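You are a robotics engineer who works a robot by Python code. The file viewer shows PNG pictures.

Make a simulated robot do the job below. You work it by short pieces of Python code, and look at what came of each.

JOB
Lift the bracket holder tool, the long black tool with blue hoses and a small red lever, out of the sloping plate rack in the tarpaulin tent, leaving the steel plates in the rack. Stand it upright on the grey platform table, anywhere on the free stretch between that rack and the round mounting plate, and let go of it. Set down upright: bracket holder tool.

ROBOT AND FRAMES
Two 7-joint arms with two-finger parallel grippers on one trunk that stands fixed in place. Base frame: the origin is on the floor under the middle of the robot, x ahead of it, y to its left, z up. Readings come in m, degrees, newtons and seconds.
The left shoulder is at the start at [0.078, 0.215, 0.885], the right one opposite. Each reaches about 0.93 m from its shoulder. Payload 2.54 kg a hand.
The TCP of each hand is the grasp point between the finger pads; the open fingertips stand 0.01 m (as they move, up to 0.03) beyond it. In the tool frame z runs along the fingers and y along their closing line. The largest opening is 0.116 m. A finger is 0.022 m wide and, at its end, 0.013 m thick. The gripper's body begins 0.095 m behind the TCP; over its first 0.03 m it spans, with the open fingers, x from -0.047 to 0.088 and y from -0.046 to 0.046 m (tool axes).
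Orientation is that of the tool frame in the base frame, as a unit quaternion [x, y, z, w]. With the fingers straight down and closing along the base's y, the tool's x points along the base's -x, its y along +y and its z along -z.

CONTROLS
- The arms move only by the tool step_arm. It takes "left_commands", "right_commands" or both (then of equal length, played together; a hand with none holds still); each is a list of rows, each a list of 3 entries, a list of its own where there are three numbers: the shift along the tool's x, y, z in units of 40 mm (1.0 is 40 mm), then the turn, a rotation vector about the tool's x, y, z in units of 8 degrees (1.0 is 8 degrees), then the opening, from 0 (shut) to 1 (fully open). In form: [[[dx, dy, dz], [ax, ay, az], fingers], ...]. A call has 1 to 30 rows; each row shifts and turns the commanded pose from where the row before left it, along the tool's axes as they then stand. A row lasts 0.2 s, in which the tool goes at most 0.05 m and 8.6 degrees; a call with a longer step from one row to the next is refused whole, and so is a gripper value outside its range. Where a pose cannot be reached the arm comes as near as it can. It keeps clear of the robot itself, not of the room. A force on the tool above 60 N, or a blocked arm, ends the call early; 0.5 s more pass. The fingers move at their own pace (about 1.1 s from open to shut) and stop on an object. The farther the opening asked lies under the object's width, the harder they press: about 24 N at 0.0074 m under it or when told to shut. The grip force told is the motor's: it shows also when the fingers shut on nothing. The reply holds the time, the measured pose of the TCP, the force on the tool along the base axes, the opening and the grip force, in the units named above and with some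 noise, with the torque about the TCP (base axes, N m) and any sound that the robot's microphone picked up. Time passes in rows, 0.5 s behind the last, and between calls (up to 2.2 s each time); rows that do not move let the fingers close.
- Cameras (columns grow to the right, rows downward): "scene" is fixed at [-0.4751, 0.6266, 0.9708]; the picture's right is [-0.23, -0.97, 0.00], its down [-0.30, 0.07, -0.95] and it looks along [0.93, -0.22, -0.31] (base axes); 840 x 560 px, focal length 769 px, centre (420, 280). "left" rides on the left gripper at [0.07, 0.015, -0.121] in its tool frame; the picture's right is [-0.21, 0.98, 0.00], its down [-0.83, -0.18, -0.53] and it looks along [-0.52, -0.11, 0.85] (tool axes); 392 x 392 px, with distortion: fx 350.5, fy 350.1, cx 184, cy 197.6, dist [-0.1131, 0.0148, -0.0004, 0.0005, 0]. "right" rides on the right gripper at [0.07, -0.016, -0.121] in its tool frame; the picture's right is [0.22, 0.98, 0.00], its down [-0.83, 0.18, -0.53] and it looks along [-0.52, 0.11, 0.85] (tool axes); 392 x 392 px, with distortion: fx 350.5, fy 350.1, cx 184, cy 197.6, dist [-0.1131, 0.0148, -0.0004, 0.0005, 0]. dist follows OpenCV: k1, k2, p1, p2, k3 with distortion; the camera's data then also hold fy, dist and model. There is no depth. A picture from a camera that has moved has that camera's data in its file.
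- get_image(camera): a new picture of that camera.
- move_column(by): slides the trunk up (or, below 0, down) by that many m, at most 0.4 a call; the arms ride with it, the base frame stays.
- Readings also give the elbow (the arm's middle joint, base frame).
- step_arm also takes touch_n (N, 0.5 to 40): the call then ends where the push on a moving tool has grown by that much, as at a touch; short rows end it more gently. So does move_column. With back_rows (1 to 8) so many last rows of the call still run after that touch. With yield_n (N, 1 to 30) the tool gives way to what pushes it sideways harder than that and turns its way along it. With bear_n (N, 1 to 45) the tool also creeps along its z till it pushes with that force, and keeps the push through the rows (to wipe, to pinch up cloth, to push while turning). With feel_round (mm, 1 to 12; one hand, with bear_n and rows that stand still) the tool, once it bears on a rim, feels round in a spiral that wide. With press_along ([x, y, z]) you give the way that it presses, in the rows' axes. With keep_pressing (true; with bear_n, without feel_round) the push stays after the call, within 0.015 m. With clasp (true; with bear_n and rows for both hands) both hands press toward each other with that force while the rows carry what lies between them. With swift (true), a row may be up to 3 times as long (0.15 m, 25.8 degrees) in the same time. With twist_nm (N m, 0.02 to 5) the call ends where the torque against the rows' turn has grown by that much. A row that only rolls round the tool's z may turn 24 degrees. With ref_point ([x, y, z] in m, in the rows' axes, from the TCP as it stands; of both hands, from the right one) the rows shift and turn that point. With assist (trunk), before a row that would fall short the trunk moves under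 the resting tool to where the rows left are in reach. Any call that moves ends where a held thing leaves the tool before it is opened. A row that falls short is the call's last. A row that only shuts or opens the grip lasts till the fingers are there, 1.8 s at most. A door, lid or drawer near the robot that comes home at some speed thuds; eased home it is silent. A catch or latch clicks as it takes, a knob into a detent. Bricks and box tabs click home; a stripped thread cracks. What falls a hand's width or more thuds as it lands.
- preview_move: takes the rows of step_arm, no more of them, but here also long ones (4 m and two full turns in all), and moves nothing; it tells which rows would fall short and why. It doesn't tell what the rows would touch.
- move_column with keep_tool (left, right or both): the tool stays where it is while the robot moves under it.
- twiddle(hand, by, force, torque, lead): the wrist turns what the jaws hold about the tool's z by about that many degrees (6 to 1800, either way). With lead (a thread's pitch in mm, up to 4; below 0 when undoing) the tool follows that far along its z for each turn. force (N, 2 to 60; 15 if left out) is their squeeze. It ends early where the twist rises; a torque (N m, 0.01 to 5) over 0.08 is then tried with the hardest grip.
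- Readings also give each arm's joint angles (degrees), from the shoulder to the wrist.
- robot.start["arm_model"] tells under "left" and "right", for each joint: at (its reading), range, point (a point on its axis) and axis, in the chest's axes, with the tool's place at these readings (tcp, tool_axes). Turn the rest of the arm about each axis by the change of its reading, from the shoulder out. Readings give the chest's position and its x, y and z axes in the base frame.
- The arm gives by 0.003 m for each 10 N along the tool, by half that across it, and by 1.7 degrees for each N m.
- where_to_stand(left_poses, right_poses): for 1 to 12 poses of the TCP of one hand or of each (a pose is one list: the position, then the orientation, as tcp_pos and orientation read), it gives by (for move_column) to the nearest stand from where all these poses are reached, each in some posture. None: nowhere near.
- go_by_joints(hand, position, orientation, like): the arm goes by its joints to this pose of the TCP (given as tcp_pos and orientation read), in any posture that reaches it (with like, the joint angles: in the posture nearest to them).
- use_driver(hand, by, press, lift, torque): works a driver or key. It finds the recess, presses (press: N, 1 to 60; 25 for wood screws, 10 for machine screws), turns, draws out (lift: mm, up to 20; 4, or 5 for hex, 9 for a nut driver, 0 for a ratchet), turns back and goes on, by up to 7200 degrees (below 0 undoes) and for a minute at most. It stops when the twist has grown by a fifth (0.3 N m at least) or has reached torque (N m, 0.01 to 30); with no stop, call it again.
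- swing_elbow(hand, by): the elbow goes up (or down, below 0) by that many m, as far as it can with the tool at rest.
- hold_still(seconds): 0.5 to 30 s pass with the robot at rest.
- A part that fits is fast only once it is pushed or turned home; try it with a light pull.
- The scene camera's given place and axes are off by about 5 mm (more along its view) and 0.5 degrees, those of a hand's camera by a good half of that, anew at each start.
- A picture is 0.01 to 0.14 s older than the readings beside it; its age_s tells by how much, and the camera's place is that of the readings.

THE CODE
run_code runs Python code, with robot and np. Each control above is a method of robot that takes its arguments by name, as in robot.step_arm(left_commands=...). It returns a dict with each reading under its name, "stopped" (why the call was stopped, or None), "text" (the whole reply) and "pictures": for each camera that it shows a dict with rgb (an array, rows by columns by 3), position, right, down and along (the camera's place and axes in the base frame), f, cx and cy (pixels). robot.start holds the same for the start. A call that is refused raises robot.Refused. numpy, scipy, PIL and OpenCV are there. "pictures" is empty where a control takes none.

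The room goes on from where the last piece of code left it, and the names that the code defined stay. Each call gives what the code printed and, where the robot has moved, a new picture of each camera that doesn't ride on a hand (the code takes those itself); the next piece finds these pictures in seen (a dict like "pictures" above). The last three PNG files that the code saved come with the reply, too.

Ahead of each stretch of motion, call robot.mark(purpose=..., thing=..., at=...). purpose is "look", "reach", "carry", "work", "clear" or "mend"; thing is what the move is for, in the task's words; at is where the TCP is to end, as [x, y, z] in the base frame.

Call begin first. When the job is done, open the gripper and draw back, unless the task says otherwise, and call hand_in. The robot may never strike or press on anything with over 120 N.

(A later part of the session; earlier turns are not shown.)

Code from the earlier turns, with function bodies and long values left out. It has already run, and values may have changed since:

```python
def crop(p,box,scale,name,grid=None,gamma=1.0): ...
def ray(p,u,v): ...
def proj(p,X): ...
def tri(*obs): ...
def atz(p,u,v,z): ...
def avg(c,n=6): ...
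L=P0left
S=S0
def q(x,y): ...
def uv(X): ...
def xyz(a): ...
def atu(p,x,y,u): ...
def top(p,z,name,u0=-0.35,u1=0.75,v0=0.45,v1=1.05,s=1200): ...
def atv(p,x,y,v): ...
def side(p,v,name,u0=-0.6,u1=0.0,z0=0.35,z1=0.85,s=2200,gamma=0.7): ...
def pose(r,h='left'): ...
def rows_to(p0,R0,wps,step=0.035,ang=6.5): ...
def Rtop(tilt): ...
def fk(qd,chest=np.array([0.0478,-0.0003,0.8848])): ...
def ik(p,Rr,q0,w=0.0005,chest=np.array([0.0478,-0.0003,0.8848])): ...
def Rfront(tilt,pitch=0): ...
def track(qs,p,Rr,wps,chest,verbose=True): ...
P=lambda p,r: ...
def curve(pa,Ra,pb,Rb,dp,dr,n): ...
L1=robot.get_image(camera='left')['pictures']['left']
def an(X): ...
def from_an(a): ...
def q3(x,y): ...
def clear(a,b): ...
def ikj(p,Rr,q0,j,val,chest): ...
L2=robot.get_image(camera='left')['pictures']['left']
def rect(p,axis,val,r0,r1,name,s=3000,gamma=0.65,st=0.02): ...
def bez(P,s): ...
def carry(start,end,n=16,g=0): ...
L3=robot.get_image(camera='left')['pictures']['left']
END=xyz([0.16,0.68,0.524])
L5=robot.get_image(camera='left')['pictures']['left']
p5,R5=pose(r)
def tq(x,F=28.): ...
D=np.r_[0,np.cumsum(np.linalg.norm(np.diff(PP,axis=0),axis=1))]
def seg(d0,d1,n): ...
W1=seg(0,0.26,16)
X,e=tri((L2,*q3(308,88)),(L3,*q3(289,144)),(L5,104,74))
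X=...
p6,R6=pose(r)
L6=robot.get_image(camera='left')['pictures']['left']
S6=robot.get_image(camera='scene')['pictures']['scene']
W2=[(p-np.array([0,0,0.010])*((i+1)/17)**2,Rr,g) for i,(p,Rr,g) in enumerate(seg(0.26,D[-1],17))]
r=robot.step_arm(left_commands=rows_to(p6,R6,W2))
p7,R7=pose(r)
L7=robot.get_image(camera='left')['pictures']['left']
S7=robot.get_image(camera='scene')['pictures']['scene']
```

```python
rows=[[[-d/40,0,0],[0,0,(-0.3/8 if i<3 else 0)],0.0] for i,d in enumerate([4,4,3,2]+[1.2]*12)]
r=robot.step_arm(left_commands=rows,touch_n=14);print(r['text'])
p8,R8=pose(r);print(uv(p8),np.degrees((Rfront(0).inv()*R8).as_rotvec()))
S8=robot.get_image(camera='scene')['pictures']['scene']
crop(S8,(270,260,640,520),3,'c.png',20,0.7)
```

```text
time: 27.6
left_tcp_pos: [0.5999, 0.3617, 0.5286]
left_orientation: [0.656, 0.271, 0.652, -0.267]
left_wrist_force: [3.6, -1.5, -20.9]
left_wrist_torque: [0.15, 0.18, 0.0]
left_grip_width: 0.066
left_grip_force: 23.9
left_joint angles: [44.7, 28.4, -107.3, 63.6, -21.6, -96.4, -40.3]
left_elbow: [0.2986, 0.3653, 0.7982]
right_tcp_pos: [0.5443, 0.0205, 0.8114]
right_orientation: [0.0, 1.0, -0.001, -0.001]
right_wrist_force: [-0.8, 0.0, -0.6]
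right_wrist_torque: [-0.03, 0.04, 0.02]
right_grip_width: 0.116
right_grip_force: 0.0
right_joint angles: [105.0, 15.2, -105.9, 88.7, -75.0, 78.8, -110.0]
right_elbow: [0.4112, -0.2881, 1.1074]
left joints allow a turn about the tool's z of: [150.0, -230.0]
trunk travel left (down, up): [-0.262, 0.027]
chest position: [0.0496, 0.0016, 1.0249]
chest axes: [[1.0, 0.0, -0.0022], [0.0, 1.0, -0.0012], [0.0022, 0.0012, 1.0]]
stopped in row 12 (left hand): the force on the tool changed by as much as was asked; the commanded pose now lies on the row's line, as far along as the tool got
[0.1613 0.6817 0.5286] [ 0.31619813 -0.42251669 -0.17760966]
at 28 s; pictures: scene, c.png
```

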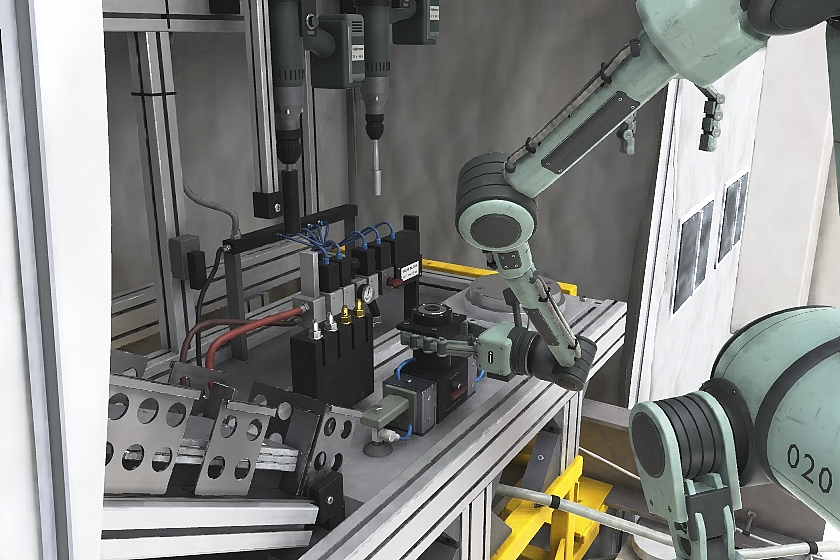

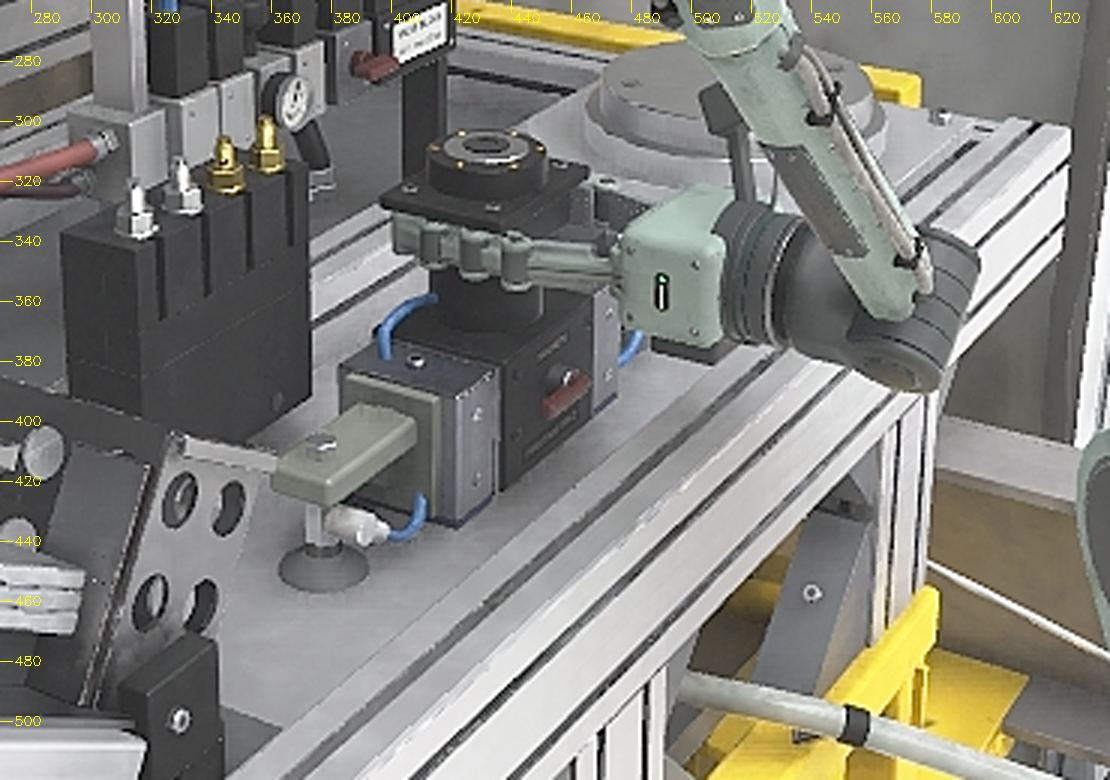

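```python
rows=[[[-1/40,0,0],[0,0,0],0.0]]*3
r=robot.step_arm(left_commands=rows);print(r['left_wrist_force'],r['left_wrist_torque'],r['stopped'])
p8,R8=pose(r);print(uv(p8),np.degrees((Rfront(0).inv()*R8).as_rotvec()))
OUT=xyz([0.16,0.565,0.575])
ret=[(xyz([0.161,0.655,0.528]),Rfront(0),1),(xyz([0.161,0.61,0.542]),Rfront(0,3),1),(OUT,Rfront(0,12),1)]
print(robot.preview_move(left_commands=rows_to(p8,R8,ret,step=0.03))['text'])
```

```text
[3.3, -1.5, -13.7] [0.11, 0.59, 0.05] None
[0.1614 0.6815 0.5286] [ 0.31619877 -0.27248565 -0.2388369 ]
every row is in reach
at 28 s; pictures: scene
```

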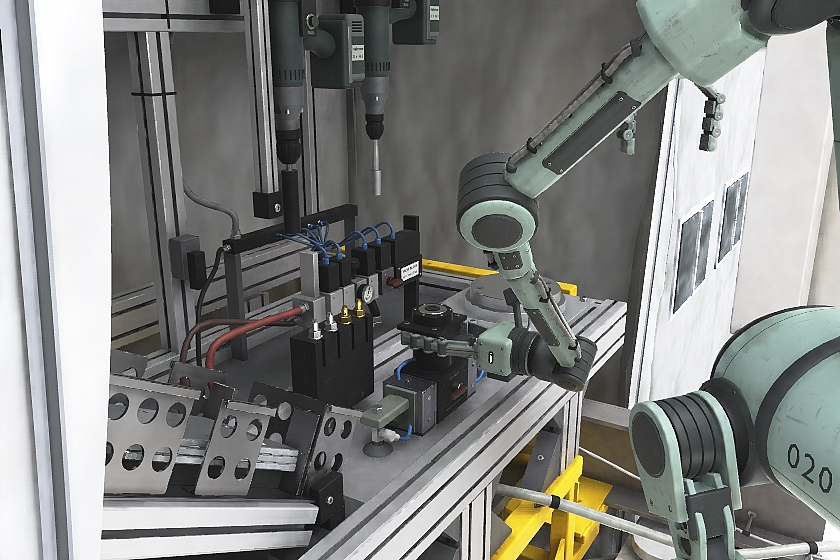

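```python
robot.mark(purpose='clear',thing='bracket holder tool',at=[float(v) for v in OUT])
rows=[[[-2/40,0,0],[0,0,0],0.0]]*2+[[[-1.5/40,0,0],[0,0,0],0.62],[[-1/40,0,0],[0,0,0],0.7],[[0,0,0],[0,0,0],1.0]]
r=robot.step_arm(left_commands=rows);print(r['text'])
p9,R9=pose(r);print(uv(p9),np.degrees((Rfront(0).inv()*R9).as_rotvec()))
L9=robot.get_image(camera='left')['pictures']['left']
crop(L9,(0,0,392,392),2,'a.png',20,0.7)
```

```text
time: 30.7
left_tcp_pos: [0.5989, 0.3651, 0.5166]
left_orientation: [0.648, 0.272, 0.661, -0.264]
left_wrist_force: [-0.4, -0.2, 0.2]
left_wrist_torque: [0.01, 0.01, 0.0]
left_grip_width: 0.1156
left_grip_force: 0.1
left_joint angles: [42.9, 26.2, -107.2, 58.3, -22.6, -95.1, -37.6]
left_elbow: [0.2927, 0.3502, 0.7844]
right_tcp_pos: [0.5437, 0.021, 0.812]
right_orientation: [0.0, 1.0, 0.0, 0.0]
right_wrist_force: [0.3, 0.4, 1.1]
right_wrist_torque: [-0.01, 0.0, 0.03]
right_grip_width: 0.116
right_grip_force: 0.0
right_joint angles: [105.0, 15.2, -106.0, 88.7, -75.0, 78.8, -110.0]
right_elbow: [0.4112, -0.2881, 1.1074]
left joints allow a turn about the tool's z of: [150.0, -220.0]
trunk travel left (down, up): [-0.262, 0.027]
chest position: [0.0471, 0.0005, 1.0248]
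chest axes: [[1.0, 0.0, -0.0001], [0.0, 1.0, 0.0], [0.0001, 0.0, 1.0]]
[0.1582 0.6833 0.5166] [ 0.1355326   0.73018749 -0.99794884]
at 31 s; pictures: scene, a.png
```

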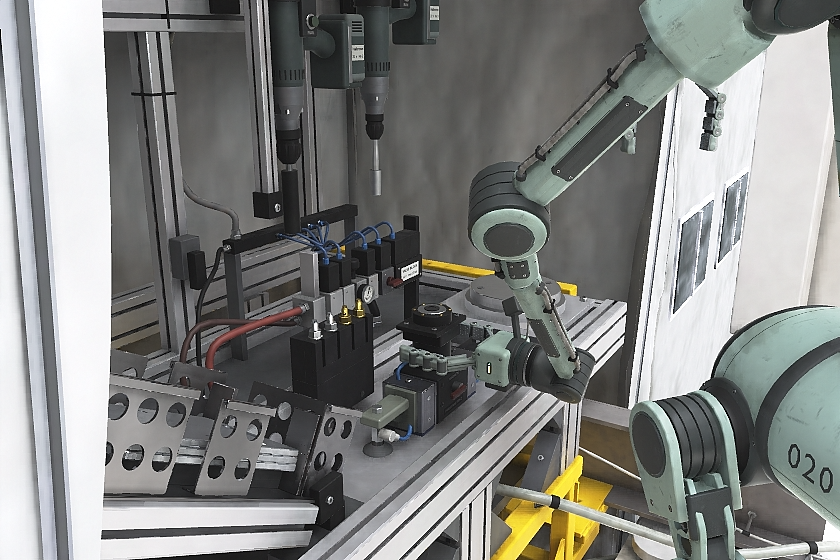

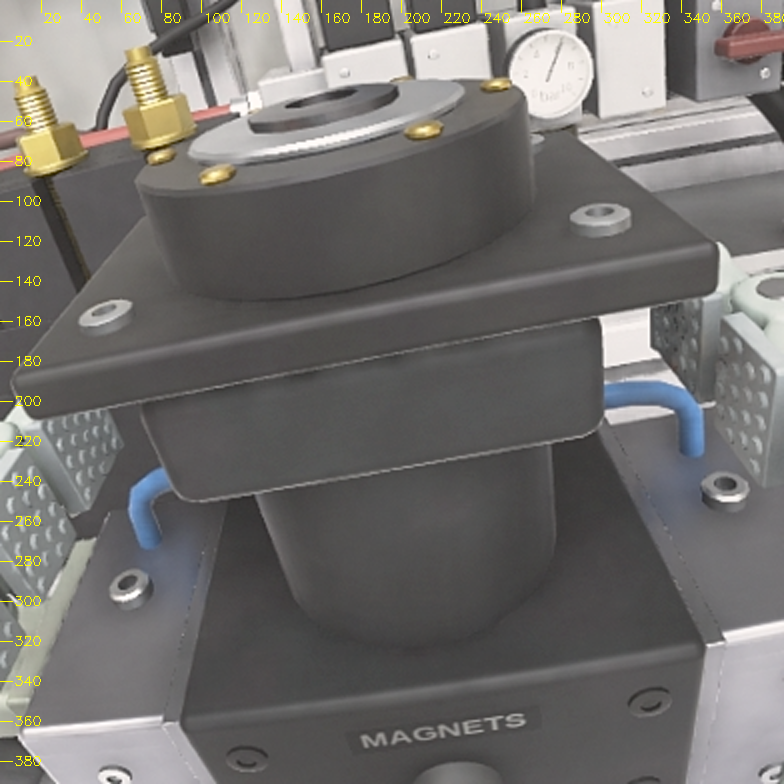

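```python
OUT=xyz([0.16,0.55,0.59])
ret=[(xyz([0.16,0.66,0.522]),Rfront(0),1),(xyz([0.161,0.615,0.543]),Rfront(0,3),1),(OUT,Rfront(0,15),1)]
rows=rows_to(p9,R9,ret,step=0.028)
t=robot.preview_move(left_commands=rows)['text'];print(t)
if t.startswith('every'):
    robot.mark(purpose='clear',thing='bracket holder tool',at=[float(v) for v in OUT])
    r=robot.step_arm(left_commands=rows);print(r['text'])
    L10=robot.get_image(camera='left')['pictures']['left']
    crop(L10,(0,0,392,392),2,'a.png',20,0.7)
    S10=robot.get_image(camera='scene')['pictures']['scene']
    crop(S10,(100,200,640,540),3,'c.png',20,0.7)
```

```text
every row is in reach
time: 32.4
left_tcp_pos: [0.5045, 0.2697, 0.5895]
left_orientation: [0.736, 0.301, 0.561, -0.229]
left_wrist_force: [-0.7, 0.3, 0.7]
left_wrist_torque: [-0.02, -0.01, 0.02]
left_grip_width: 0.1156
left_grip_force: 0.0
left_joint angles: [46.4, 36.4, -103.2, 102.8, -15.6, -113.7, -52.7]
left_elbow: [0.2882, 0.4071, 0.8088]
right_tcp_pos: [0.5437, 0.021, 0.812]
right_orientation: [0.0, 1.0, 0.0, 0.0]
right_wrist_force: [-0.5, 0.2, 0.4]
right_wrist_torque: [0.0, 0.01, 0.0]
right_grip_width: 0.116
right_grip_force: 0.1
right_joint angles: [105.7, 15.2, -105.6, 88.6, -74.3, 79.5, -110.2]
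right_elbow: [0.4086, -0.2871, 1.1047]
left joints allow a turn about the tool's z of: [150.0, -260.0]
trunk travel left (down, up): [-0.254, 0.035]
chest position: [0.048, -0.0, 1.0159]
chest axes: [[1.0, 0.0, -0.0001], [0.0, 1.0, -0.0001], [0.0001, 0.0001, 1.0]]
at 32 s; pictures: scene, a.png, c.png
```

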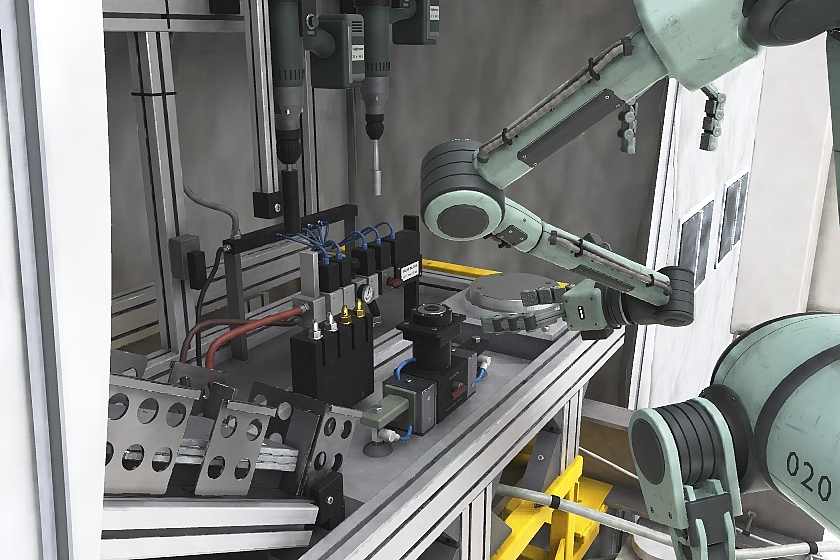

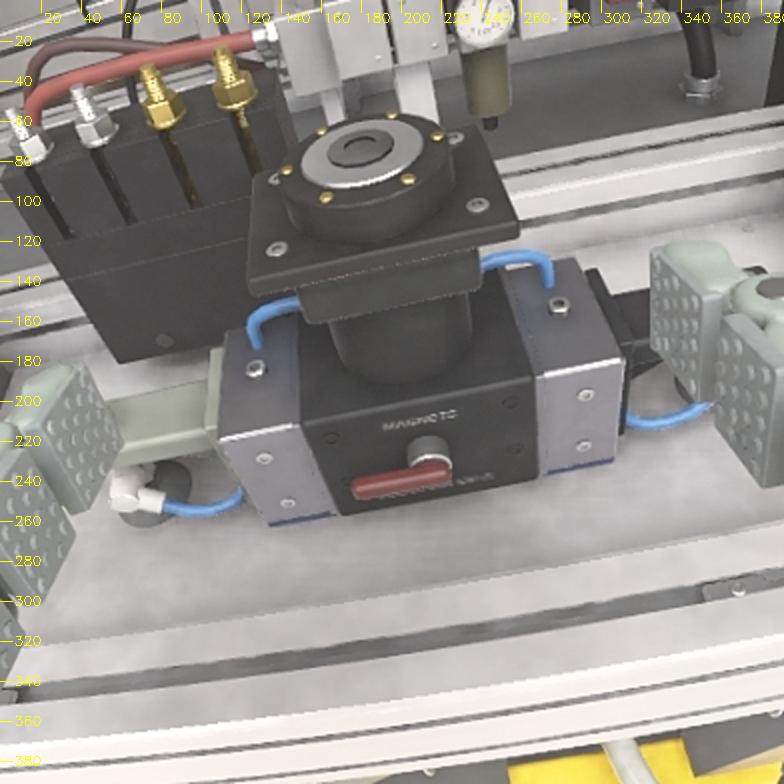

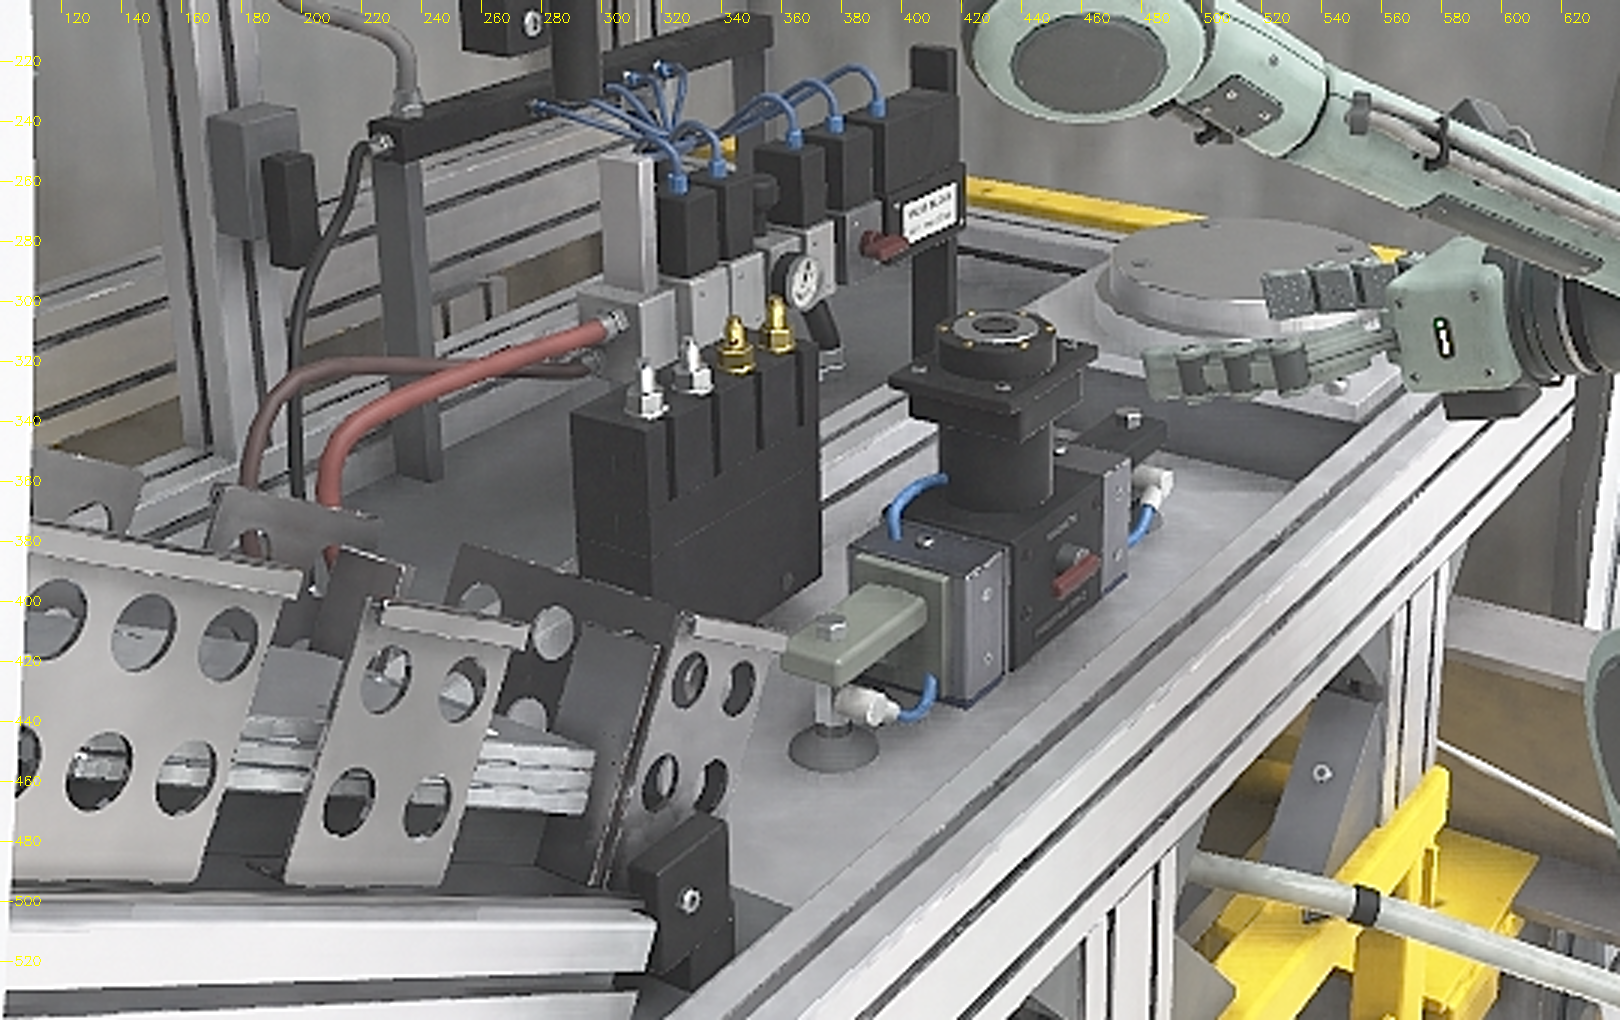

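Request:
hand_in()

```text
Handed in.
```

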